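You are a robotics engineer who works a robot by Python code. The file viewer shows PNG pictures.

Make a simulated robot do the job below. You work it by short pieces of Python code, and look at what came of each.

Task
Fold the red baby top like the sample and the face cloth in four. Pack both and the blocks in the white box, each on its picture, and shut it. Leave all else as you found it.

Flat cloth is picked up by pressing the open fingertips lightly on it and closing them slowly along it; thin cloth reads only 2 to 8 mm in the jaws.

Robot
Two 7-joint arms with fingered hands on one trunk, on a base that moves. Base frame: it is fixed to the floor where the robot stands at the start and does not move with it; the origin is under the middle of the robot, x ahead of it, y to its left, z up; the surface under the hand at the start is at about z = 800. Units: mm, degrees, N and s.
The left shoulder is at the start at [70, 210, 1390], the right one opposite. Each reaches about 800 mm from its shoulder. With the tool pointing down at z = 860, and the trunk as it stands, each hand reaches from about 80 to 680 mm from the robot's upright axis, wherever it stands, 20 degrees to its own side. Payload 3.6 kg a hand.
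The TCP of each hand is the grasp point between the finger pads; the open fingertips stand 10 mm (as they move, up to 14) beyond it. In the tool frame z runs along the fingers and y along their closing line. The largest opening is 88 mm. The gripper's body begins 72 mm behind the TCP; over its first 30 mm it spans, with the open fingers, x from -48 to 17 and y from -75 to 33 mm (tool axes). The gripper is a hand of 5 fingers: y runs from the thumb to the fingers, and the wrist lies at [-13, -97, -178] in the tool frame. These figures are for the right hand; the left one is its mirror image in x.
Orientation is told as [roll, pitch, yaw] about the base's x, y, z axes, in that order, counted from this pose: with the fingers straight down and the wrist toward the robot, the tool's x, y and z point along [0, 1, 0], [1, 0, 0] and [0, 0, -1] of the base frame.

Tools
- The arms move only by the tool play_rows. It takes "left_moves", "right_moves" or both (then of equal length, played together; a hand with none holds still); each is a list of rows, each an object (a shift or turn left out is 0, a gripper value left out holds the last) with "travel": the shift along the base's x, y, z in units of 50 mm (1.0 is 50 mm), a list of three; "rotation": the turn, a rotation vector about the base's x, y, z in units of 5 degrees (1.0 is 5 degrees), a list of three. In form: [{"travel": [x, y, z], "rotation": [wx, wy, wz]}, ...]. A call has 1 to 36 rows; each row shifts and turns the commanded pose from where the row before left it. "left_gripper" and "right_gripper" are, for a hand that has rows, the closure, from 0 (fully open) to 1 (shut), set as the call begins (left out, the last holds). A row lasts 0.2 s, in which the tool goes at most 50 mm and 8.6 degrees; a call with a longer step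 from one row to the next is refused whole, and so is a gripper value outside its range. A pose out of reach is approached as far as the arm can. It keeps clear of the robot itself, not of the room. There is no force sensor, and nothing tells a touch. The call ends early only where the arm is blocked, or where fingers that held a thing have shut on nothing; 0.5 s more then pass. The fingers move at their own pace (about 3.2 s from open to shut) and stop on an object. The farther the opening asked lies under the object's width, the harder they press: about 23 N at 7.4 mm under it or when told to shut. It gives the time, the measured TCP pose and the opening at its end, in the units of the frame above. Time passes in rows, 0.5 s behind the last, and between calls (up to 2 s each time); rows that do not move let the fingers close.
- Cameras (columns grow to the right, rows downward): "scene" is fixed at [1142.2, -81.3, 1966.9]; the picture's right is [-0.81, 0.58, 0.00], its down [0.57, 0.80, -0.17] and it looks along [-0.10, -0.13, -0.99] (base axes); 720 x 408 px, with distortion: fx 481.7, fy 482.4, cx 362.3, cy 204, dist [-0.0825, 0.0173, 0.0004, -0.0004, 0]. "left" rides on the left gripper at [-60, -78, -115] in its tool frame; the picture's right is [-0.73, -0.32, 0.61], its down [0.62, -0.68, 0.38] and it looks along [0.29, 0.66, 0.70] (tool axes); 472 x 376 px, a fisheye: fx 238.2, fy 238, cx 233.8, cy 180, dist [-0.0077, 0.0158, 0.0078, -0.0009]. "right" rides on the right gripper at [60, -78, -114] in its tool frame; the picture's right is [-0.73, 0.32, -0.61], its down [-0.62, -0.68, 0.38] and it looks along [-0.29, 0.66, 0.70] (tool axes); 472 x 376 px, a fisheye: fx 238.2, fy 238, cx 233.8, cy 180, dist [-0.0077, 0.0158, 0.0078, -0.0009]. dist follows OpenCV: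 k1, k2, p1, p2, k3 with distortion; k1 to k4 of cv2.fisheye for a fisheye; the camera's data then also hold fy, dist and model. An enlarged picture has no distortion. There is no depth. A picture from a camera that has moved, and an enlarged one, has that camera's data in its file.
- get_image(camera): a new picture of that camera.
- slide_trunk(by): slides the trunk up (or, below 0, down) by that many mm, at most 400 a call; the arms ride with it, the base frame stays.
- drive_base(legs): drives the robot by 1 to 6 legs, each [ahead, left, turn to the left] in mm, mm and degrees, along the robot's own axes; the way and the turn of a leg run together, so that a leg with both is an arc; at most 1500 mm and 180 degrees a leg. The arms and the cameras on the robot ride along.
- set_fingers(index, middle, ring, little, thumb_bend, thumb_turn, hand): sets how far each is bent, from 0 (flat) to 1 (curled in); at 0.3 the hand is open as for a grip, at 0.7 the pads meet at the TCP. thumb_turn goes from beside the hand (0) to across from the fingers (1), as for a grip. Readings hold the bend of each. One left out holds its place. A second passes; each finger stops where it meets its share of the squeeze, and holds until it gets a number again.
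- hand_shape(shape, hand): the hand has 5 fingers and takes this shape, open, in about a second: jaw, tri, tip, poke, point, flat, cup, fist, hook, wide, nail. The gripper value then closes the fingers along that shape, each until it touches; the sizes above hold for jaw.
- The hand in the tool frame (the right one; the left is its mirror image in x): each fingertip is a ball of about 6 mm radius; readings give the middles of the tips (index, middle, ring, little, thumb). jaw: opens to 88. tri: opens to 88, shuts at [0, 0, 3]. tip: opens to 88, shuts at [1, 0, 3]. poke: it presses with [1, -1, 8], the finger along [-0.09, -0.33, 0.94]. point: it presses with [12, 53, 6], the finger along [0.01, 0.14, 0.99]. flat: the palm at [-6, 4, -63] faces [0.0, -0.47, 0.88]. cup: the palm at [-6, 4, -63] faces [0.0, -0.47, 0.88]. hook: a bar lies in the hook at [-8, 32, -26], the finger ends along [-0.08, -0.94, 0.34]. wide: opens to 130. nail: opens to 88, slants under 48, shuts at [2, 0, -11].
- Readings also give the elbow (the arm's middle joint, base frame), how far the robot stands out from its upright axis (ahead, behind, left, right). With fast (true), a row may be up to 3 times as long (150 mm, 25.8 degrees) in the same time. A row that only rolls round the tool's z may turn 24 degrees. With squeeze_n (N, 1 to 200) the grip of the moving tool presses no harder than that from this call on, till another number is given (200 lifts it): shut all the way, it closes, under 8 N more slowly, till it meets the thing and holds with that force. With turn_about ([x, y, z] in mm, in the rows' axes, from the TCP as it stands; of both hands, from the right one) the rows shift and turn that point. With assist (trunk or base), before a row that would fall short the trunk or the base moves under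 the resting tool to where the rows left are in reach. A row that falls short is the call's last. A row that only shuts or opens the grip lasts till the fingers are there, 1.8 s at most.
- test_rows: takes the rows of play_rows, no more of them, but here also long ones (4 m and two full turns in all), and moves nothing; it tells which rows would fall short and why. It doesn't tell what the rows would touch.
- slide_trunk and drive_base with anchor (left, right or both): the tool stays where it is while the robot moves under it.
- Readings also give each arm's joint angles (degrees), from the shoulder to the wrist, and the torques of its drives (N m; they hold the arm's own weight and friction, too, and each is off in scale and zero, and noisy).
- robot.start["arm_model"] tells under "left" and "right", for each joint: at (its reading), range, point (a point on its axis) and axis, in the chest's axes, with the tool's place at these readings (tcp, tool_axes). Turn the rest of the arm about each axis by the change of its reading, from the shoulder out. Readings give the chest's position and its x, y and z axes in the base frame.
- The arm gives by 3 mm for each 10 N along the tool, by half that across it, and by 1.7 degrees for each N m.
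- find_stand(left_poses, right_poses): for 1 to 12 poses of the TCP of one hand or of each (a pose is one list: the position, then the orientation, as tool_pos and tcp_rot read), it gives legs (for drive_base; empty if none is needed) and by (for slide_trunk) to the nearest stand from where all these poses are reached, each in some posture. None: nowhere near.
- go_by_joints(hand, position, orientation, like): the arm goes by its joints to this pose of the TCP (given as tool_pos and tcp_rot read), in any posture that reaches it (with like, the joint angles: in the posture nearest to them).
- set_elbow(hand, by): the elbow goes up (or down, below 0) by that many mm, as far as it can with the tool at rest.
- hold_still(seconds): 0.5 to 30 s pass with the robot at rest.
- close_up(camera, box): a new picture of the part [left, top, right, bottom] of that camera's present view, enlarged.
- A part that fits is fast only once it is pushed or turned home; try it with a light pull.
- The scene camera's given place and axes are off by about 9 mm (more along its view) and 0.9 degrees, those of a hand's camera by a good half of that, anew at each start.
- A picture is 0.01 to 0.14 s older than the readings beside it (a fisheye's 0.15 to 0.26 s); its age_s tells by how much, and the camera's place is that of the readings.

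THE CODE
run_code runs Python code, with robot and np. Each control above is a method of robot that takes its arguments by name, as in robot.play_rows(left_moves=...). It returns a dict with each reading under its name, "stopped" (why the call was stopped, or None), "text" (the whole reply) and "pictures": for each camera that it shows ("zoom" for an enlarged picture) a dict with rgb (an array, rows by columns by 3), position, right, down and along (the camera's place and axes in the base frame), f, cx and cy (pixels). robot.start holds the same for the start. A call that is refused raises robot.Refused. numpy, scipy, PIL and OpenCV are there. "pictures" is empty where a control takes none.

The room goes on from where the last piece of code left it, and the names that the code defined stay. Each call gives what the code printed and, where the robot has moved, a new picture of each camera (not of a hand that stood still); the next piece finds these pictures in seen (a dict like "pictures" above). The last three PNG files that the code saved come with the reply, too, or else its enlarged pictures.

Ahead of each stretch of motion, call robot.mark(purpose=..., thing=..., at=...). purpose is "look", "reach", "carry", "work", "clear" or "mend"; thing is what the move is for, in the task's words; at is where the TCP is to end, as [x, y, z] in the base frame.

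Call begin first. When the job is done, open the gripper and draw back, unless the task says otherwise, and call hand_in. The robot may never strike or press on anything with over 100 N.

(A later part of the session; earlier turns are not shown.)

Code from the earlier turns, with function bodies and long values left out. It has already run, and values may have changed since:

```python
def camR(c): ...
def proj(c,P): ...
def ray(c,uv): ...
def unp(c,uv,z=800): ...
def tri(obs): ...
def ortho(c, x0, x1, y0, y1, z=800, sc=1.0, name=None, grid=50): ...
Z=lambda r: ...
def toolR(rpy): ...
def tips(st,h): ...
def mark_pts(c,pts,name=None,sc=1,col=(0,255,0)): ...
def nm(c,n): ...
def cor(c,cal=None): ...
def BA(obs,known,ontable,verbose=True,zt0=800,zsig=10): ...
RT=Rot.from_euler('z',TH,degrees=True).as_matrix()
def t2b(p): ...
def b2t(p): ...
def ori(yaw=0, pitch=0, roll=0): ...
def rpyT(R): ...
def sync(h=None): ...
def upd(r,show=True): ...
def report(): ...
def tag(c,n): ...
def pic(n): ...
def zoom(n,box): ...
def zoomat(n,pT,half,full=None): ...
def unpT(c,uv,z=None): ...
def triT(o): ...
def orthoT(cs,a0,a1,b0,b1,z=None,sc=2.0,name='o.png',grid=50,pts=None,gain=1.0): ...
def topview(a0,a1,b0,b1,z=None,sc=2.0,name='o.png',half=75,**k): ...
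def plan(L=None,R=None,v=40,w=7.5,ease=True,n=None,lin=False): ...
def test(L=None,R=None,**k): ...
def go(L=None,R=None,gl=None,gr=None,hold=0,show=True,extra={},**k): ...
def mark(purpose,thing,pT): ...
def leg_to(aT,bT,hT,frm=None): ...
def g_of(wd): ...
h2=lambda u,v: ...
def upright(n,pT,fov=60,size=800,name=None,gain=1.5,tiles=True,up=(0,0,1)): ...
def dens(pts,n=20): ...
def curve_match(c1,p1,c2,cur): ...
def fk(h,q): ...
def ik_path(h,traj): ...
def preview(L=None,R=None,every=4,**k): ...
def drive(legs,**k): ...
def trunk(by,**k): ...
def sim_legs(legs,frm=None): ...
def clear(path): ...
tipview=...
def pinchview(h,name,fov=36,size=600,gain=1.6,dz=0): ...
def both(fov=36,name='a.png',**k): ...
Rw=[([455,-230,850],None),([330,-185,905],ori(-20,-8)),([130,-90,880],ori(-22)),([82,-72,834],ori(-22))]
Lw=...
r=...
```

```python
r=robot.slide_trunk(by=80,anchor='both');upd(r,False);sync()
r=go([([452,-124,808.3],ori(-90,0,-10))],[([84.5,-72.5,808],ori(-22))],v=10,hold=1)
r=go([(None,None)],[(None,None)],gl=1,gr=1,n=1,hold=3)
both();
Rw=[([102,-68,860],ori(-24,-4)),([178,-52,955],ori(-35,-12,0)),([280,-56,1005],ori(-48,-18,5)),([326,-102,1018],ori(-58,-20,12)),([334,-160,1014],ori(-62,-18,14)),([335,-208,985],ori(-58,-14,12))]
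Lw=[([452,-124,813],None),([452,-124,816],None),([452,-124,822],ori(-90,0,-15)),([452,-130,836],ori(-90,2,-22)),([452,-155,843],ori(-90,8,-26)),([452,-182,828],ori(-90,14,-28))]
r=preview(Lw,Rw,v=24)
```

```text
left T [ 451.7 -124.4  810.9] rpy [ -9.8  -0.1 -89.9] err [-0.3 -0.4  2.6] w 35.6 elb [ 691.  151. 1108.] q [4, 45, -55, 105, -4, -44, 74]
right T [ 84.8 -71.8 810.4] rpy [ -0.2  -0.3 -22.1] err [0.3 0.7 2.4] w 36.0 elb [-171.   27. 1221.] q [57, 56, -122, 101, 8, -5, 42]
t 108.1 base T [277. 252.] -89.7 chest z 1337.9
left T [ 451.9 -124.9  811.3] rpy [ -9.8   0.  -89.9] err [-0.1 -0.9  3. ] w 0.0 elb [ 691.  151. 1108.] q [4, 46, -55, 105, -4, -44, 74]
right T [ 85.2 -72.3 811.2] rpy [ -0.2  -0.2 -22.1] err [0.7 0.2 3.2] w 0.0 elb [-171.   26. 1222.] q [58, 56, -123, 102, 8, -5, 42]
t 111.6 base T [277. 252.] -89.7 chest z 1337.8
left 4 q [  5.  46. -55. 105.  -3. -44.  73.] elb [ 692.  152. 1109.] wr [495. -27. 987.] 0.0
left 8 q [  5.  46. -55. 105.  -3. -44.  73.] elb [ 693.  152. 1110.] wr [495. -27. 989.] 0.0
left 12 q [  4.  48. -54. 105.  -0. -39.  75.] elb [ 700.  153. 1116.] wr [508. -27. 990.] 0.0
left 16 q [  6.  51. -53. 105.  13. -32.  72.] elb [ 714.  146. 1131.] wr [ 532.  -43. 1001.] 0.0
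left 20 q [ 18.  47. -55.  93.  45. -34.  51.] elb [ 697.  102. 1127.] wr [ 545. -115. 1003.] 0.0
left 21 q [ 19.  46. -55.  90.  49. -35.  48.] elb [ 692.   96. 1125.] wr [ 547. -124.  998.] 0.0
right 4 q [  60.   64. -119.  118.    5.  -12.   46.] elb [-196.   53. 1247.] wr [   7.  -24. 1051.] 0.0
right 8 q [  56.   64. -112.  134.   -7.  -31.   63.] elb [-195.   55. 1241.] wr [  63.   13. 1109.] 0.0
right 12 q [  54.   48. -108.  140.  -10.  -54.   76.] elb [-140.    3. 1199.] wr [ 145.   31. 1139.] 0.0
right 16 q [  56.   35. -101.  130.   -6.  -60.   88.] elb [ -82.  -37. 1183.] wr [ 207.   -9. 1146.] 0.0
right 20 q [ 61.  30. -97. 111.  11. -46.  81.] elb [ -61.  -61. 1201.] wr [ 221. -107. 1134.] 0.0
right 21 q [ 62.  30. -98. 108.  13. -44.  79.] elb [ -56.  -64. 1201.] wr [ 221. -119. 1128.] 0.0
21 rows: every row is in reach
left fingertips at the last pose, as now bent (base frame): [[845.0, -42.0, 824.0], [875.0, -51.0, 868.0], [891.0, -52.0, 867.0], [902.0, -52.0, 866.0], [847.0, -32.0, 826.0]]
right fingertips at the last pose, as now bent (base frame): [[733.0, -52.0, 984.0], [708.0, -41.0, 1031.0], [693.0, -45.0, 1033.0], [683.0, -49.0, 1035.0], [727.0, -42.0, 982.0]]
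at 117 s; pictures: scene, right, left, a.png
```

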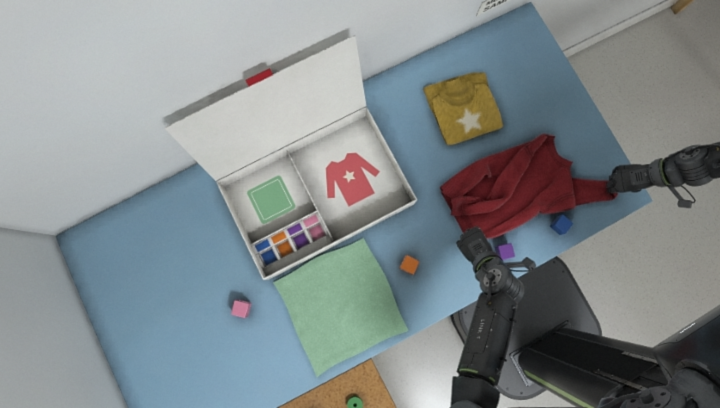

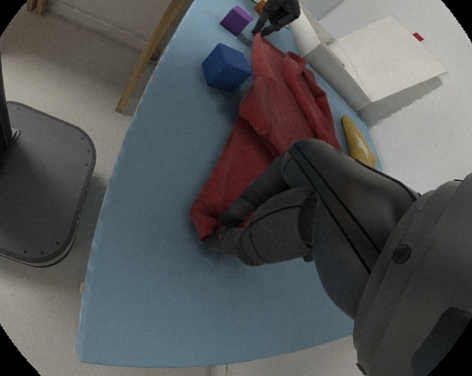

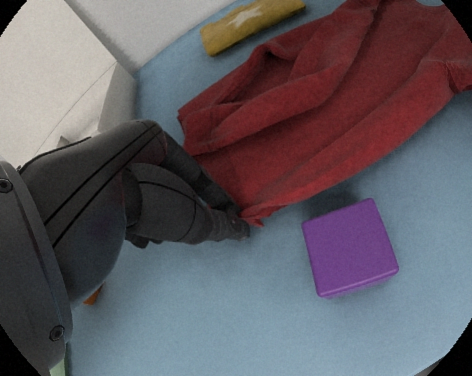

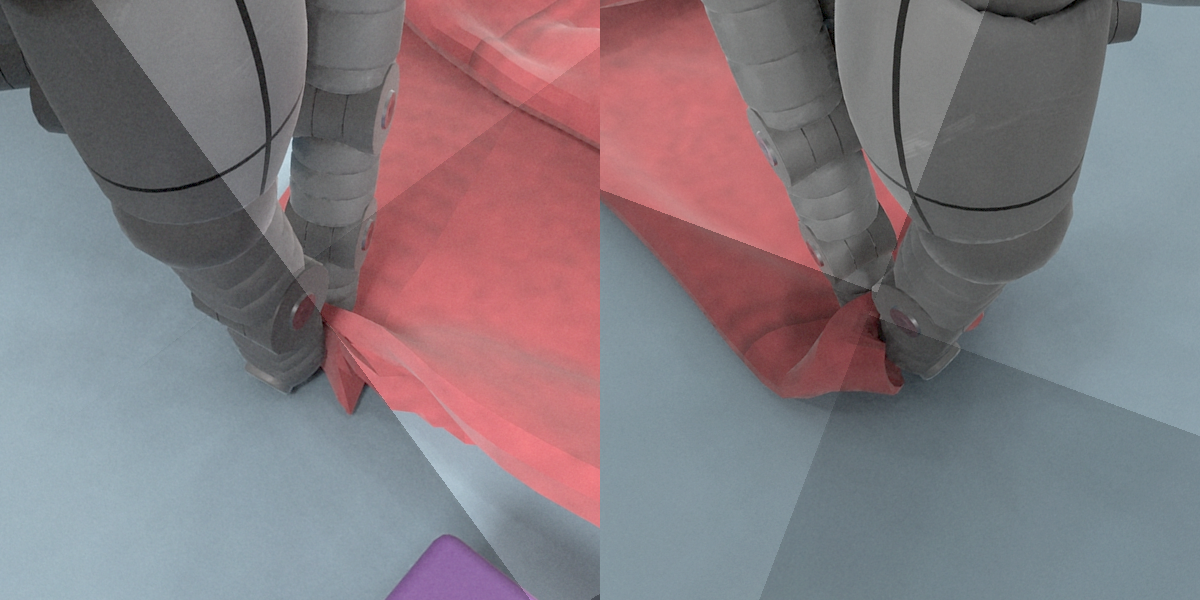

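```python
Lw[-2]=([452,-150,843],ori(-90,8,-26));Lw[-1]=([452,-172,830],ori(-90,14,-28))
Rw[-1]=([335,-203,988],ori(-58,-14,12))
mark('work','red baby top',[335,-203,988])
r=go(Lw,Rw,v=24,hold=1)
vl=upright('left',[310,-180,830],65,900,'b.png',gain=1.5)
vr=upright('right',[300,-180,820],65,900,'c.png',gain=1.5)
cs=topview(100,500,-340,-40,sc=2.2,gain=1.25,z=812)
```

```text
left T [ 451.6 -172.2  830.5] rpy [-27.7  13.9 -90. ] err [-0.4 -0.2  0.5] w 0.0 elb [ 706.   84. 1147.] q [25, 50, -67, 93, 44, -30, 59]
right T [ 335.3 -203.   989.3] rpy [ 12.  -13.8 -57.9] err [ 0.3 -0.   1.3] w 0.0 elb [ -60.  -39. 1168.] q [51, 30, -86, 110, 15, -48, 67]
t 122.5 base T [277. 252.] -89.7 chest z 1340.9
at 123 s; pictures: scene, right, left, b.png, c.png, o.png
```

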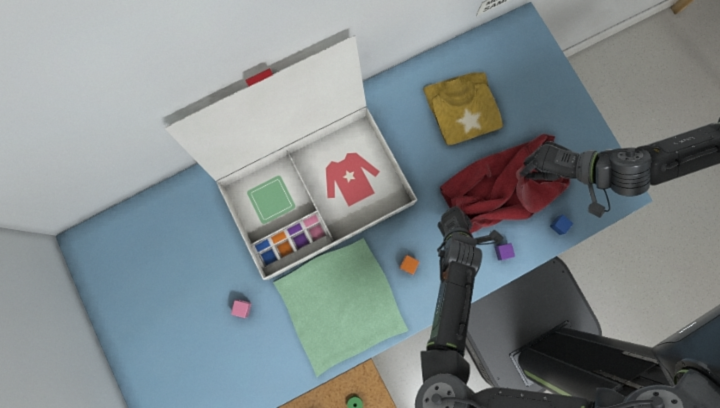

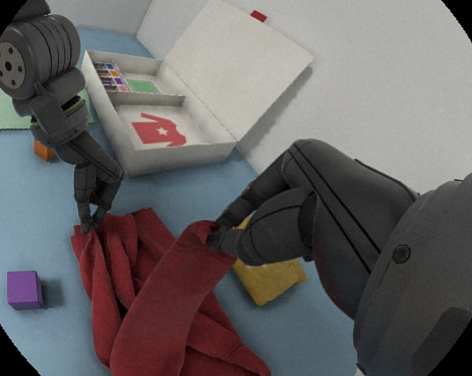

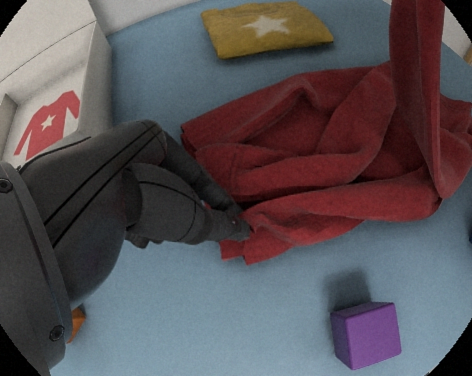

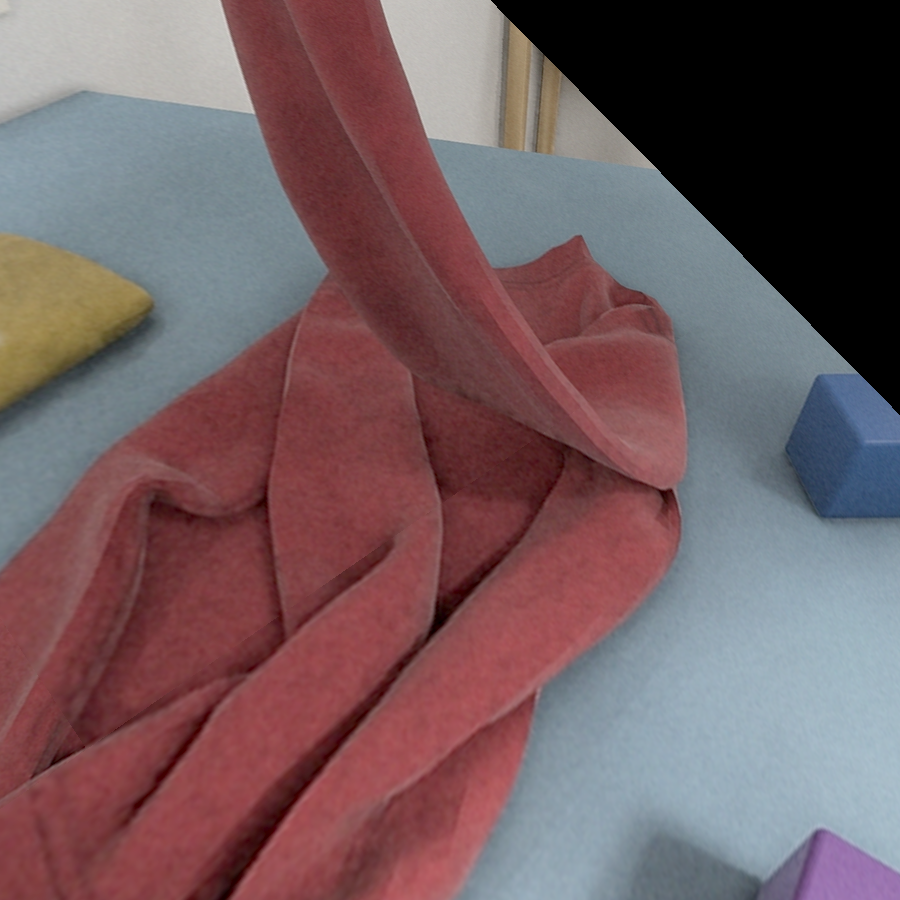

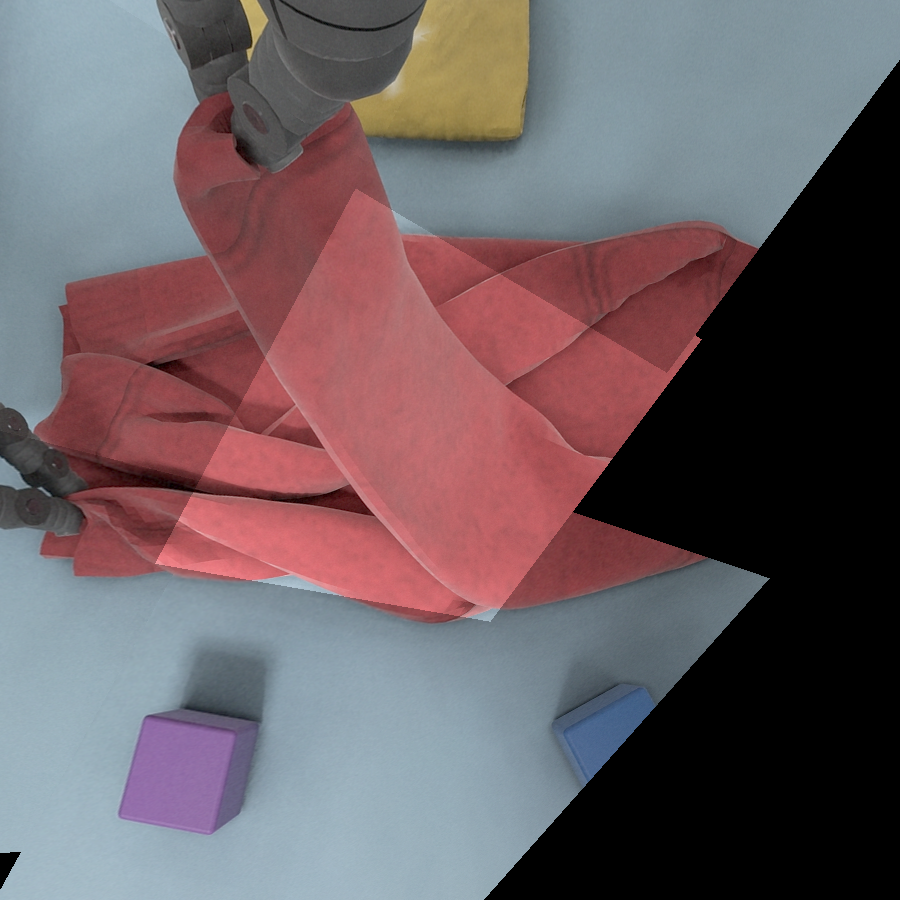

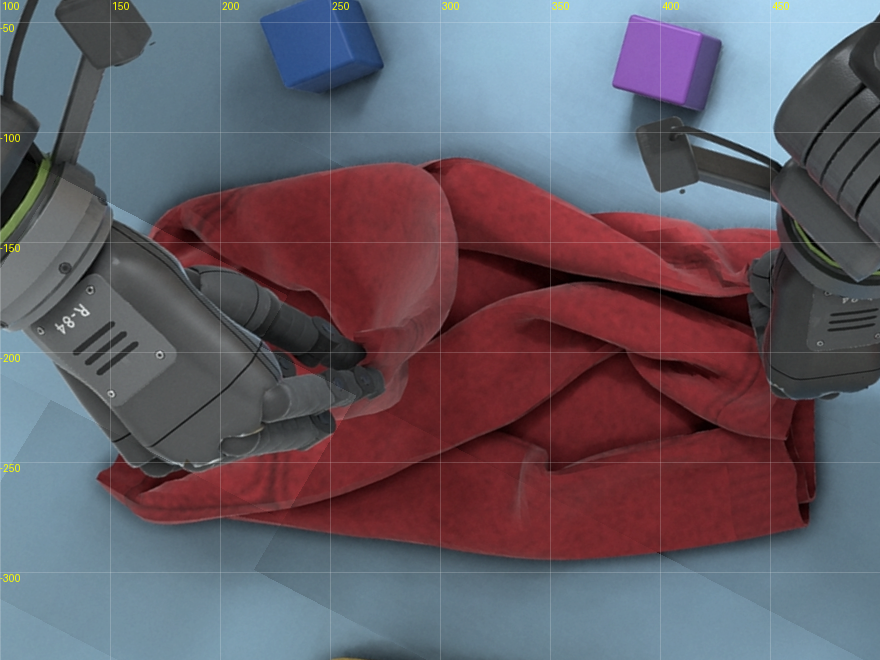

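```python
mark('work','red baby top',[318,-255,988])
r=go([([456,-168,832],None)],[([318,-255,988],ori(-62,-16,12))],v=16,hold=1)
vl=upright('left',[310,-180,830],65,900,'b.png',gain=1.5)
vr=upright('right',[300,-180,820],65,900,'c.png',gain=1.5)
cs=topview(100,500,-340,-40,sc=2.2,gain=1.25,z=815)
```

```text
left T [ 455.8 -168.7  832.1] rpy [-27.8  13.9 -90. ] err [-0.2 -0.7  0.1] w 0.0 elb [ 710.   86. 1150.] q [24, 51, -66, 94, 44, -30, 59]
right T [ 317.1 -255.2  989.1] rpy [ 11.7 -16.  -62. ] err [-0.9 -0.2  1.1] w 0.0 elb [ -60.  -42. 1172.] q [52, 30, -83, 103, 15, -43, 67]
t 124.0 base T [277. 252.] -89.7 chest z 1340.9
at 124 s; pictures: scene, right, left, b.png, c.png, o.png
```

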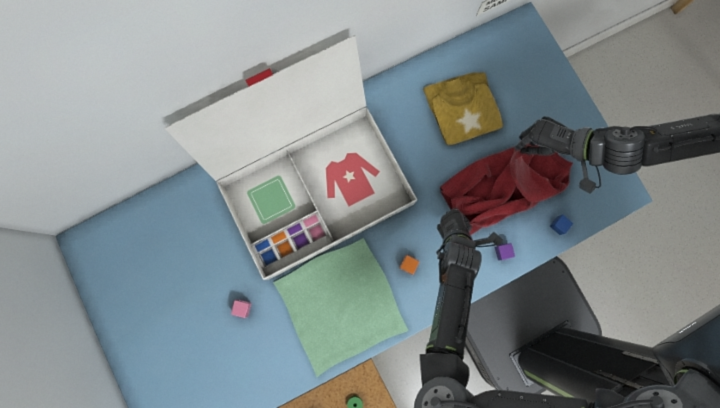

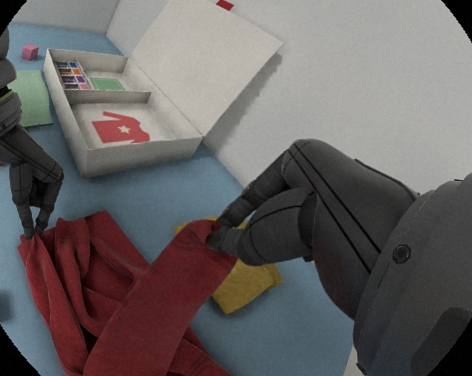

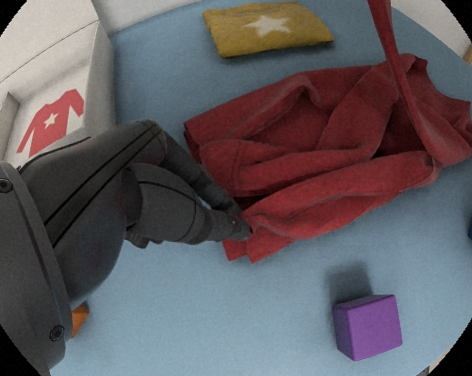

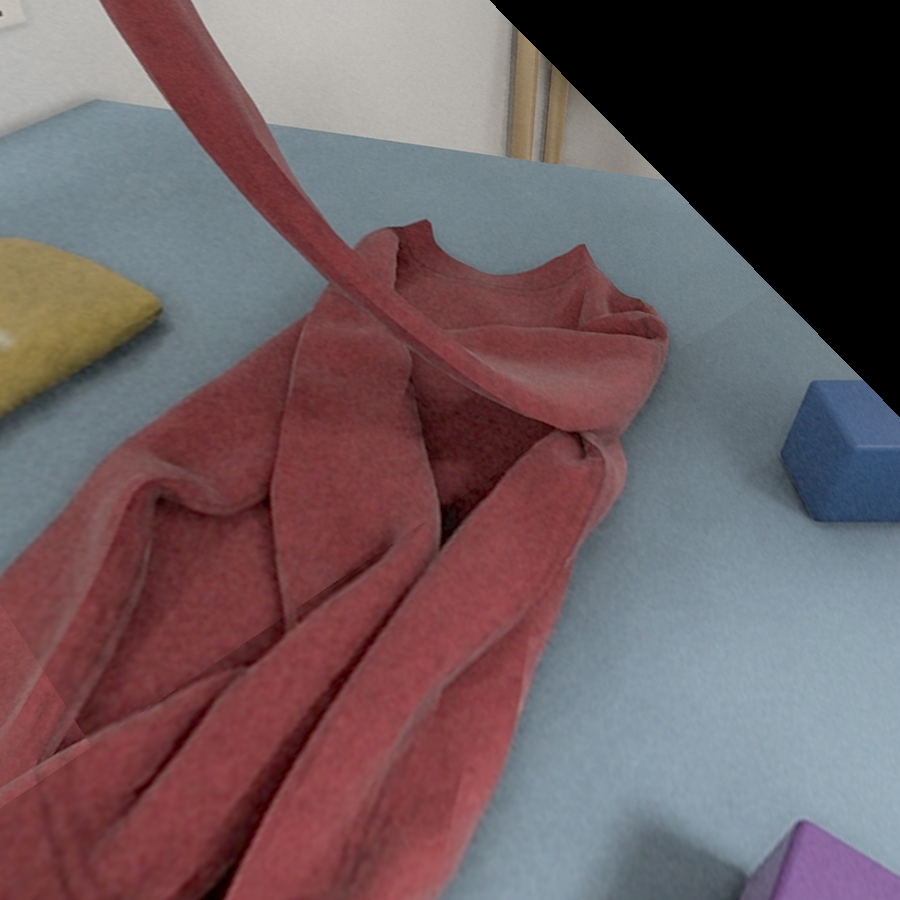

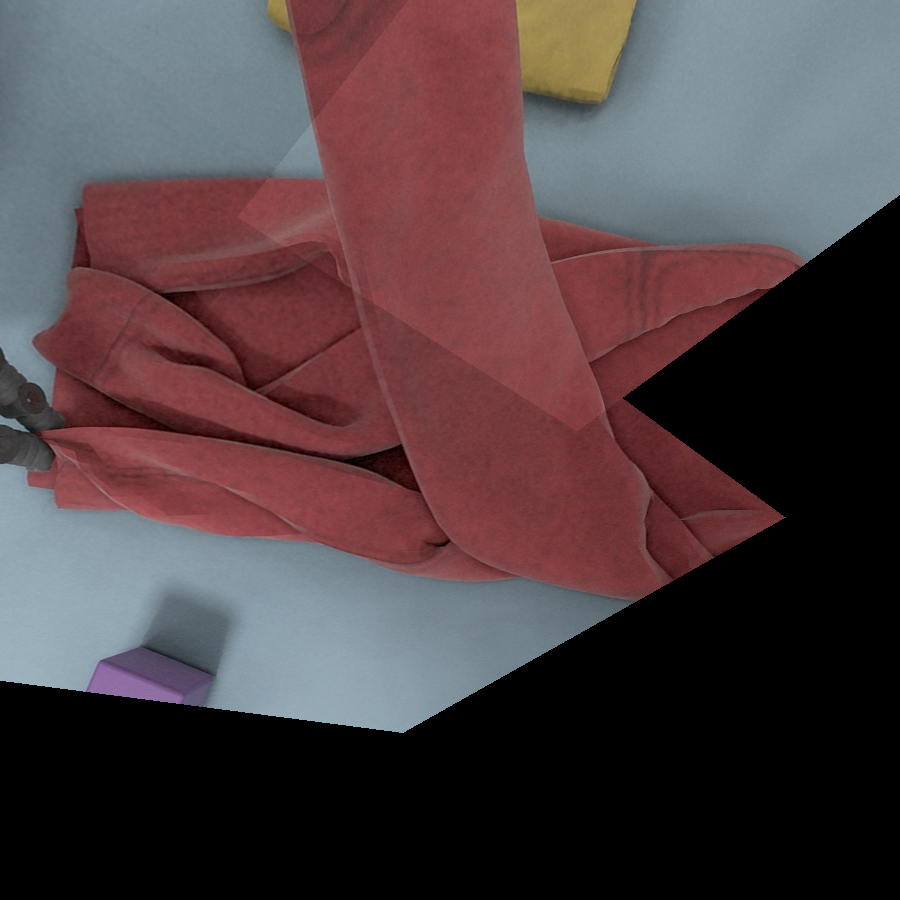

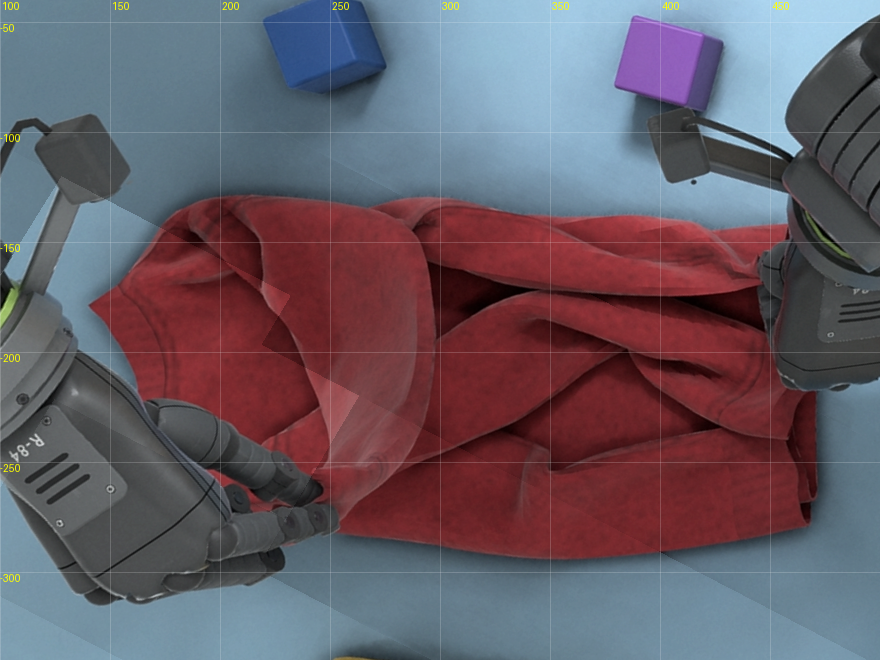

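```python
mark('work','red baby top',[372,-258,900])
r=go([([456,-174,828],None),([456,-179,819],None)],[([340,-268,940],ori(-55,-14,12)),([372,-258,900],ori(-45,-12,10))],v=14,show=False)
mark('clear','red baby top',[545,-170,915])
r=go(L=[(None,None)],gl=g_of(16),n=1,show=False)
r=go(L=[([461,-182,838],None),([545,-170,915],ori(-110,5,-22))],v=20)
vl=upright('left',[380,-180,820],50,900,'b.png',gain=1.5)
cs=topview(100,500,-340,-40,sc=2.2,gain=1.25,z=815)
```

```text
left T [ 545.4 -170.1  915. ] rpy [ -21.9    5.1 -109.7] err [ 0.4 -0.1  0. ] w 17.6 elb [ 768.   99. 1240.] q [37, 70, -75, 102, 83, -25, 9]
right T [ 371.7 -258.2  901. ] rpy [  9.6 -12.1 -44.9] err [-0.3 -0.2  1. ] w 0.0 elb [  12.  -74. 1178.] q [58, 16, -99, 77, 31, -20, 51]
t 130.7 base T [277. 252.] -89.7 chest z 1339.7
at 131 s; pictures: scene, right, left, b.png, o.png
```

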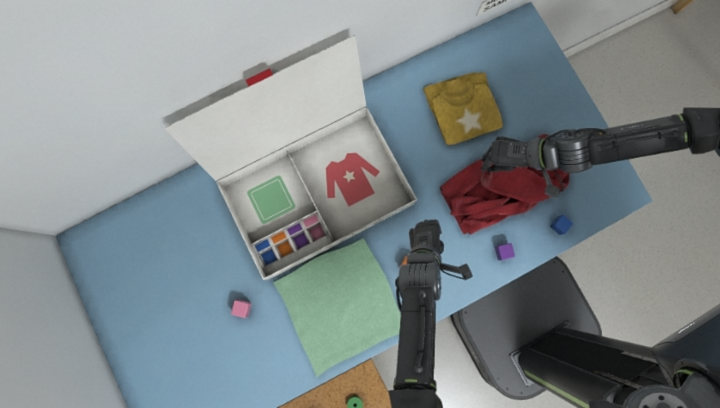

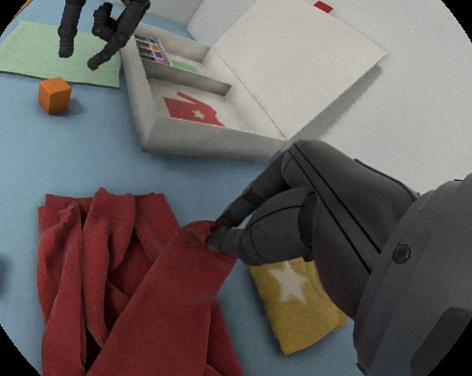

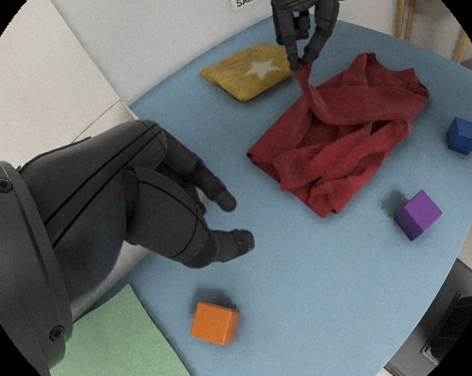

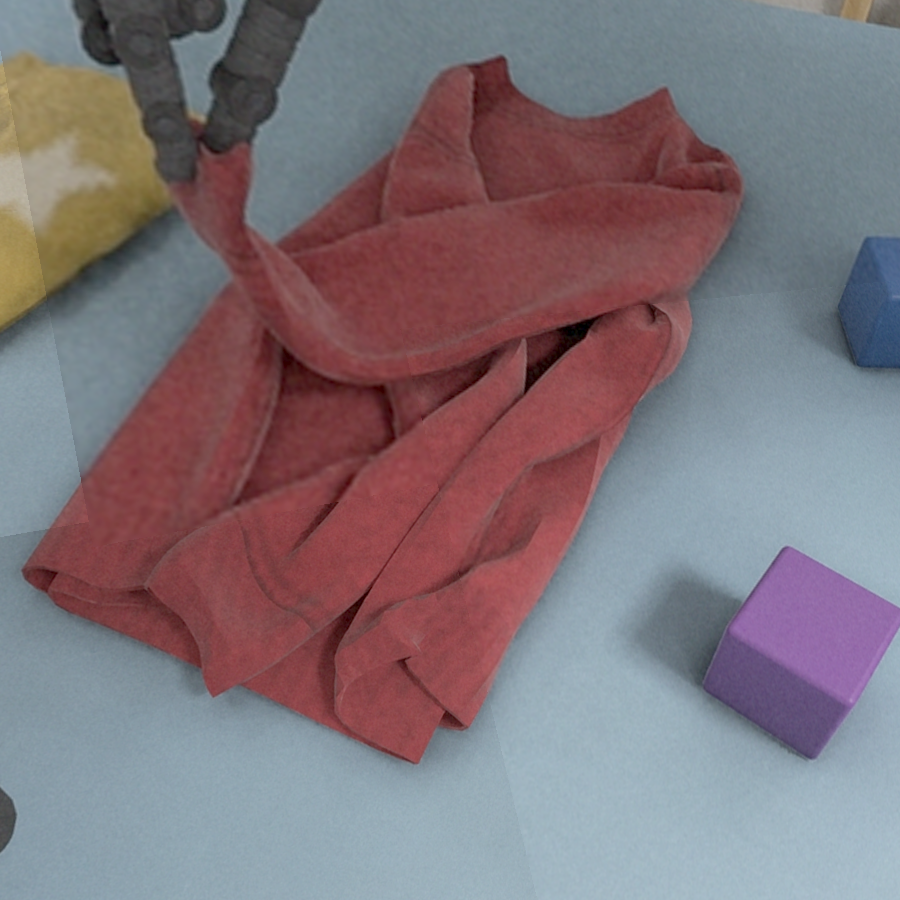

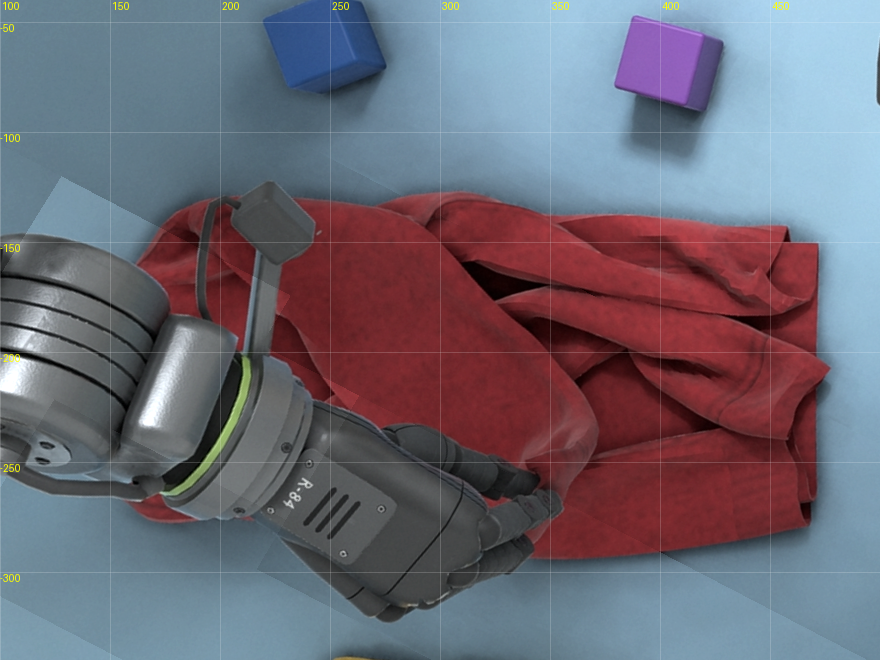

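```python
Rw=[([408,-232,878],ori(-25,-12,8)),([438,-208,836],ori(-5,-15,10))]
r=preview(R=Rw,v=16)
mark('work','red baby top',[438,-208,836])
r=go(R=Rw,v=16,show=False)
mark('clear','red baby top',[400,-200,920])
r=go(R=[(None,None)],gr=g_of(18),n=1,show=False)
r=go(R=[([440,-207,860],None),([380,-150,935],ori(-20,-12,10))],v=22)
vl=upright('left',[330,-200,820],50,900,'b.png',gain=1.5)
cs=topview(100,500,-340,-40,sc=2.2,gain=1.25,z=815)
```

```text
right 4 q [  77.   -5. -143.   62.   73.   13.   36.] elb [ 115. -110. 1249.] wr [ 275. -212. 1026.] 0.0
right 8 q [  58.  -17. -147.   20.   24.   42.   75.] elb [ 175.  -51. 1167.] wr [ 296. -239.  978.] 0.0
8 rows: every row is in reach
right fingertips at the last pose, as now bent (base frame): [[836.0, -62.0, 835.0], [813.0, -74.0, 882.0], [806.0, -88.0, 885.0], [803.0, -98.0, 887.0], [825.0, -62.0, 833.0]]
left T [ 544.5 -170.1  915.2] rpy [ -21.9    5.1 -109.8] err [-0.5 -0.1  0.2] w 17.6 elb [ 768.   99. 1240.] q [37, 70, -75, 101, 83, -25, 9]
right T [ 379.3 -149.1  936.7] rpy [  9.7 -11.7 -19.8] err [-0.7  0.9  1.7] w 19.2 elb [  11. -112. 1266.] q [79, 16, -125, 95, 16, -8, 74]
t 137.9 base T [277. 252.] -89.7 chest z 1340.3
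at 138 s; pictures: scene, right, b.png, o.png
```

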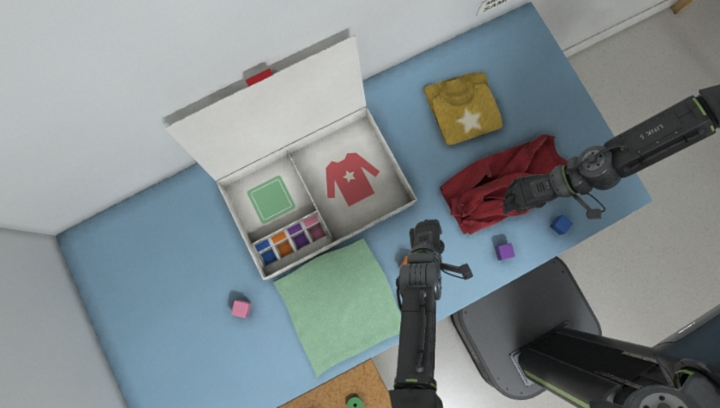

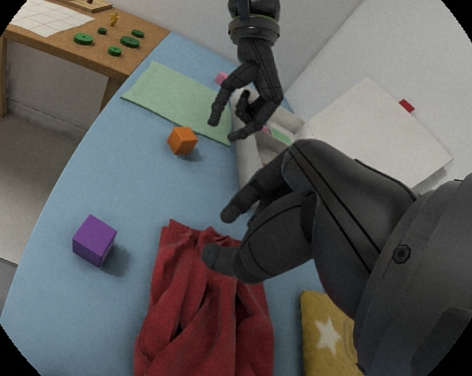

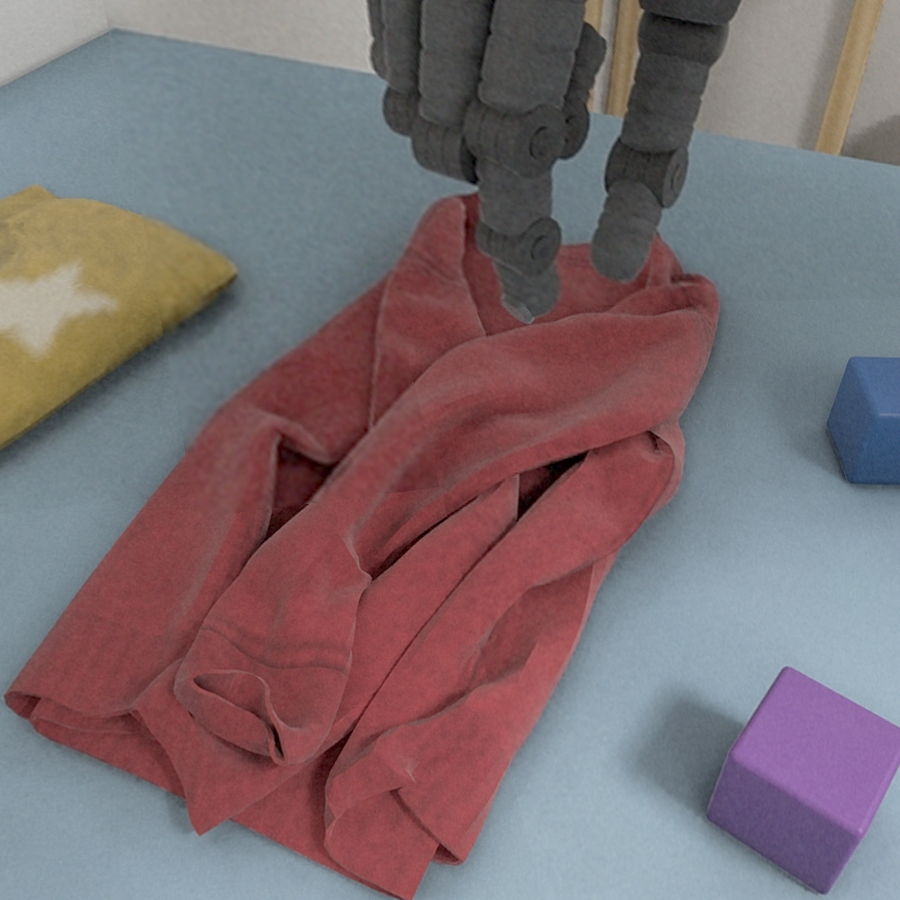

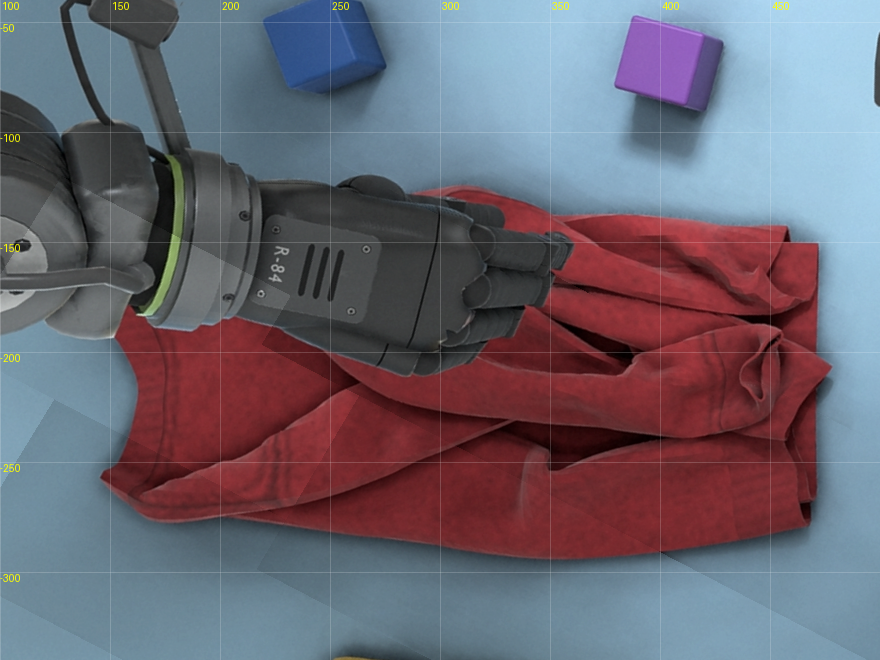

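```python
mark('reach','red baby top',[172,-149,845])
r=robot.slide_trunk(by=-80,anchor='both');upd(r,False);sync()
oRs=ori(-18,-4,15);oLs=ori(-172,4,0)
Rw=[([250,-140,915],ori(-19,-8,12)),([176,-146,880],oRs),([174,-148,845],oRs)]
Lw=[([400,-235,925],ori(-130,4,-10)),([215,-272,895],ori(-165,4,0)),([167,-266,845],oLs)]
print(RT.T@oRs,RT.T@oLs)
r=preview(Lw,Rw,v=35,w=8)
```

```text
[[ 0.28131683  0.94873979  0.14406127]
 [ 0.92422914 -0.30826424  0.2253301 ]
 [ 0.25818857  0.06975647 -0.96357288]] [[ 0.1391731  -0.98785583  0.06907761]
 [-0.99026807 -0.13883408  0.00970822]
 [ 0.         -0.06975647 -0.99756405]]
left 4 q [ 52.  55. -71. 107.  69. -49.  18.] elb [ 727.   23. 1144.] wr [ 525. -184. 1102.] 0.0
left 8 q [ 58.  28. -74.  90.  68. -56.  -2.] elb [ 614.  -59. 1114.] wr [ 384. -240. 1097.] 0.0
left 12 q [ 58.   3. -78.  60.  75. -53. -33.] elb [ 482.  -81. 1101.] wr [ 263. -267. 1045.] 0.0
left 13 q [ 57.   0. -78.  54.  76. -52. -37.] elb [ 465.  -78. 1098.] wr [ 252. -267. 1029.] 0.0
right 4 q [  98.   30. -137.  112.   23.   -1.   72.] elb [ -65.  -95. 1276.] wr [ 141. -146. 1075.] 0.0
right 8 q [ 102.   35. -147.  109.   17.   10.   73.] elb [ -92.  -80. 1287.] wr [  75. -159. 1060.] 3.0
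right 12 q [  94.   36. -146.  101.    7.   15.   79.] elb [ -95.  -79. 1252.] wr [  53. -169. 1017.] 0.0
right 13 q [  92.   35. -145.   99.    8.   15.   78.] elb [ -93.  -80. 1243.] wr [  53. -170. 1006.] 0.0
13 rows: every row is in reach
left fingertips at the last pose, as now bent (base frame): [[540.0, -79.0, 841.0], [554.0, -86.0, 885.0], [556.0, -100.0, 891.0], [557.0, -110.0, 898.0], [569.0, -79.0, 843.0]]
right fingertips at the last pose, as now bent (base frame): [[593.0, 30.0, 842.0], [566.0, 24.0, 881.0], [557.0, 11.0, 884.0], [551.0, 3.0, 887.0], [565.0, 44.0, 842.0]]
at 140 s; pictures: scene
```

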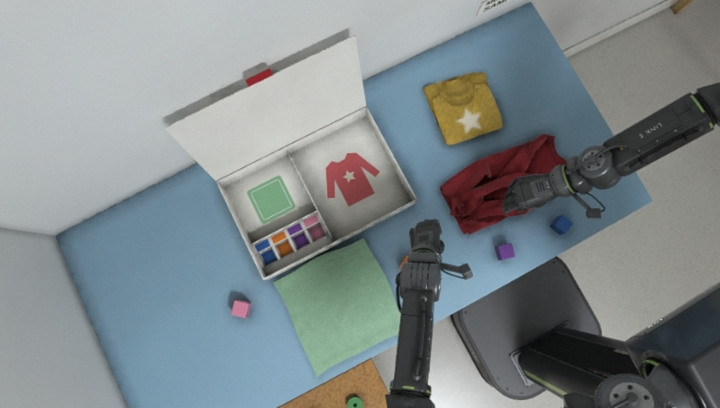

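```python
oRs=ori(-18,-4,-15)
Rw=[([250,-135,915],ori(-19,-8,-5)),([176,-144,880],oRs),([174,-148,845],oRs)]
r=preview(Lw,Rw,v=35,w=8)
if 'every row' in r['text']:
    r=go(Lw,Rw,v=35,w=8,gl=g_of(38),gr=g_of(38),hold=1)
    vl=tipview('left','a.png',zt=810,fov=50);vr=tipview('right','b.png',zt=810,fov=50)
```

```text
left 4 q [ 52.  55. -71. 107.  69. -49.  18.] elb [ 727.   23. 1144.] wr [ 525. -184. 1102.] 0.0
left 8 q [ 58.  28. -74.  90.  68. -56.  -2.] elb [ 614.  -59. 1114.] wr [ 384. -240. 1097.] 0.0
left 12 q [ 58.   3. -78.  60.  75. -53. -33.] elb [ 482.  -81. 1101.] wr [ 263. -267. 1045.] 0.0
left 13 q [ 57.   0. -78.  54.  76. -52. -37.] elb [ 465.  -78. 1098.] wr [ 252. -267. 1029.] 0.0
right 4 q [  94.   33. -132.  121.   12.  -20.   71.] elb [ -79.  -89. 1259.] wr [ 153. -103. 1081.] 0.0
right 8 q [  94.   44. -138.  125.    3.  -24.   65.] elb [-126.  -57. 1255.] wr [  96.  -84. 1066.] 0.0
right 12 q [  87.   44. -139.  119.   -8.  -25.   68.] elb [-128.  -53. 1226.] wr [  81.  -81. 1023.] 0.0
right 13 q [  85.   43. -138.  117.  -10.  -25.   69.] elb [-125.  -54. 1219.] wr [  81.  -82. 1013.] 0.0
13 rows: every row is in reach
left fingertips at the last pose, as now bent (base frame): [[540.0, -79.0, 841.0], [554.0, -86.0, 885.0], [556.0, -100.0, 891.0], [557.0, -110.0, 898.0], [569.0, -79.0, 843.0]]
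right fingertips at the last pose, as now bent (base frame): [[592.0, 29.0, 842.0], [575.0, 42.0, 885.0], [567.0, 33.0, 895.0], [562.0, 28.0, 902.0], [565.0, 43.0, 842.0]]
left T [ 167.  -266.   844.7] rpy [ 1.000e-01  4.100e+00 -1.721e+02] err [-0.  -0.  -0.3] w 37.8 elb [ 468.  -80. 1103.] q [58, 1, -81, 56, 78, -50, -36]
right T [ 174.5 -147.9  844.8] rpy [-14.7  -4.2 -17.9] err [ 0.5  0.1 -0.2] w 36.0 elb [-144.  -32. 1194.] q [77, 48, -127, 118, 2, -25, 51]
t 144.0 base T [277. 252.] -89.7 chest z 1260.7
left tips T [[141.8, -269.3, 839.7], [193.0, -262.5, 844.0]]
right tips T [[197.8, -156.8, 841.7], [150.3, -140.5, 840.1]]
at 144 s; pictures: scene, right, left, a.png, b.png
```

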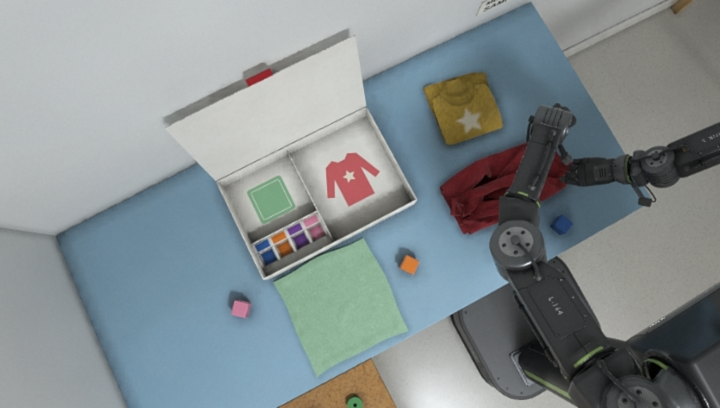

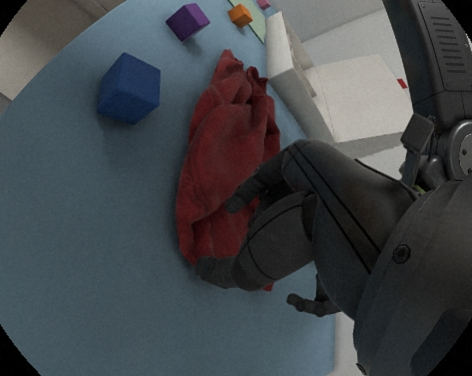

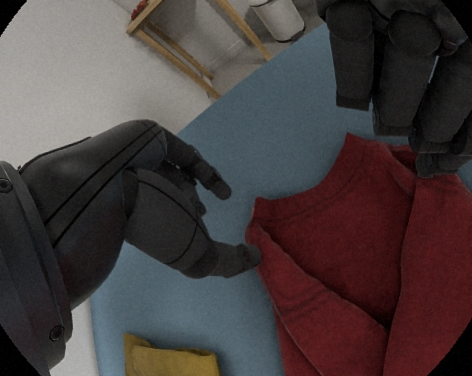

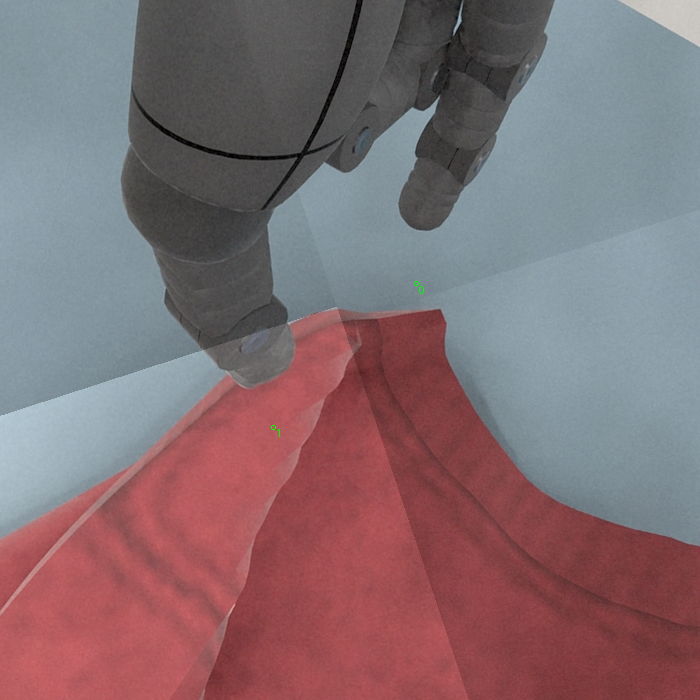

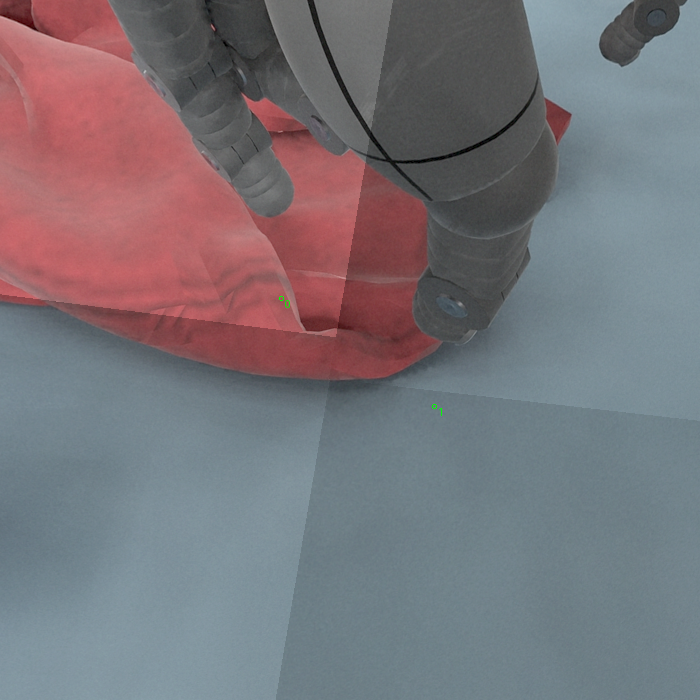

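```python
r=go([([167,-266,809.5],None)],[([175,-149,809.5],None)],v=12,hold=1)
r=go([(None,None)],[(None,None)],gl=1,gr=1,n=1,hold=3)
both(fov=45);
cs=topview(100,500,-340,-40,sc=2.2,gain=1.25,z=815)
```

```text
left T [ 167.2 -265.8  812.1] rpy [   0.2    4.1 -172.1] err [0.2 0.2 2.6] w 38.2 elb [ 452.  -73. 1095.] q [57, -2, -83, 47, 82, -46, -42]
right T [ 175.6 -148.5  812. ] rpy [-14.9  -4.1 -17.8] err [0.6 0.5 2.5] w 36.2 elb [-136.  -29. 1167.] q [70, 47, -124, 112, -2, -23, 52]
t 145.2 base T [277. 252.] -89.7 chest z 1260.2
left T [ 168.  -265.8  811.7] rpy [   0.2    4.2 -172.1] err [1.  0.2 2.2] w 0.0 elb [ 451.  -74. 1095.] q [57, -2, -84, 47, 82, -46, -42]
right T [ 176.3 -148.8  812.3] rpy [-14.9  -4.4 -17.8] err [1.3 0.2 2.8] w 0.0 elb [-137.  -28. 1167.] q [70, 47, -124, 112, -2, -23, 52]
t 148.9 base T [277. 252.] -89.7 chest z 1260.0
at 157 s; pictures: scene, right, left, a.png, o.png
```

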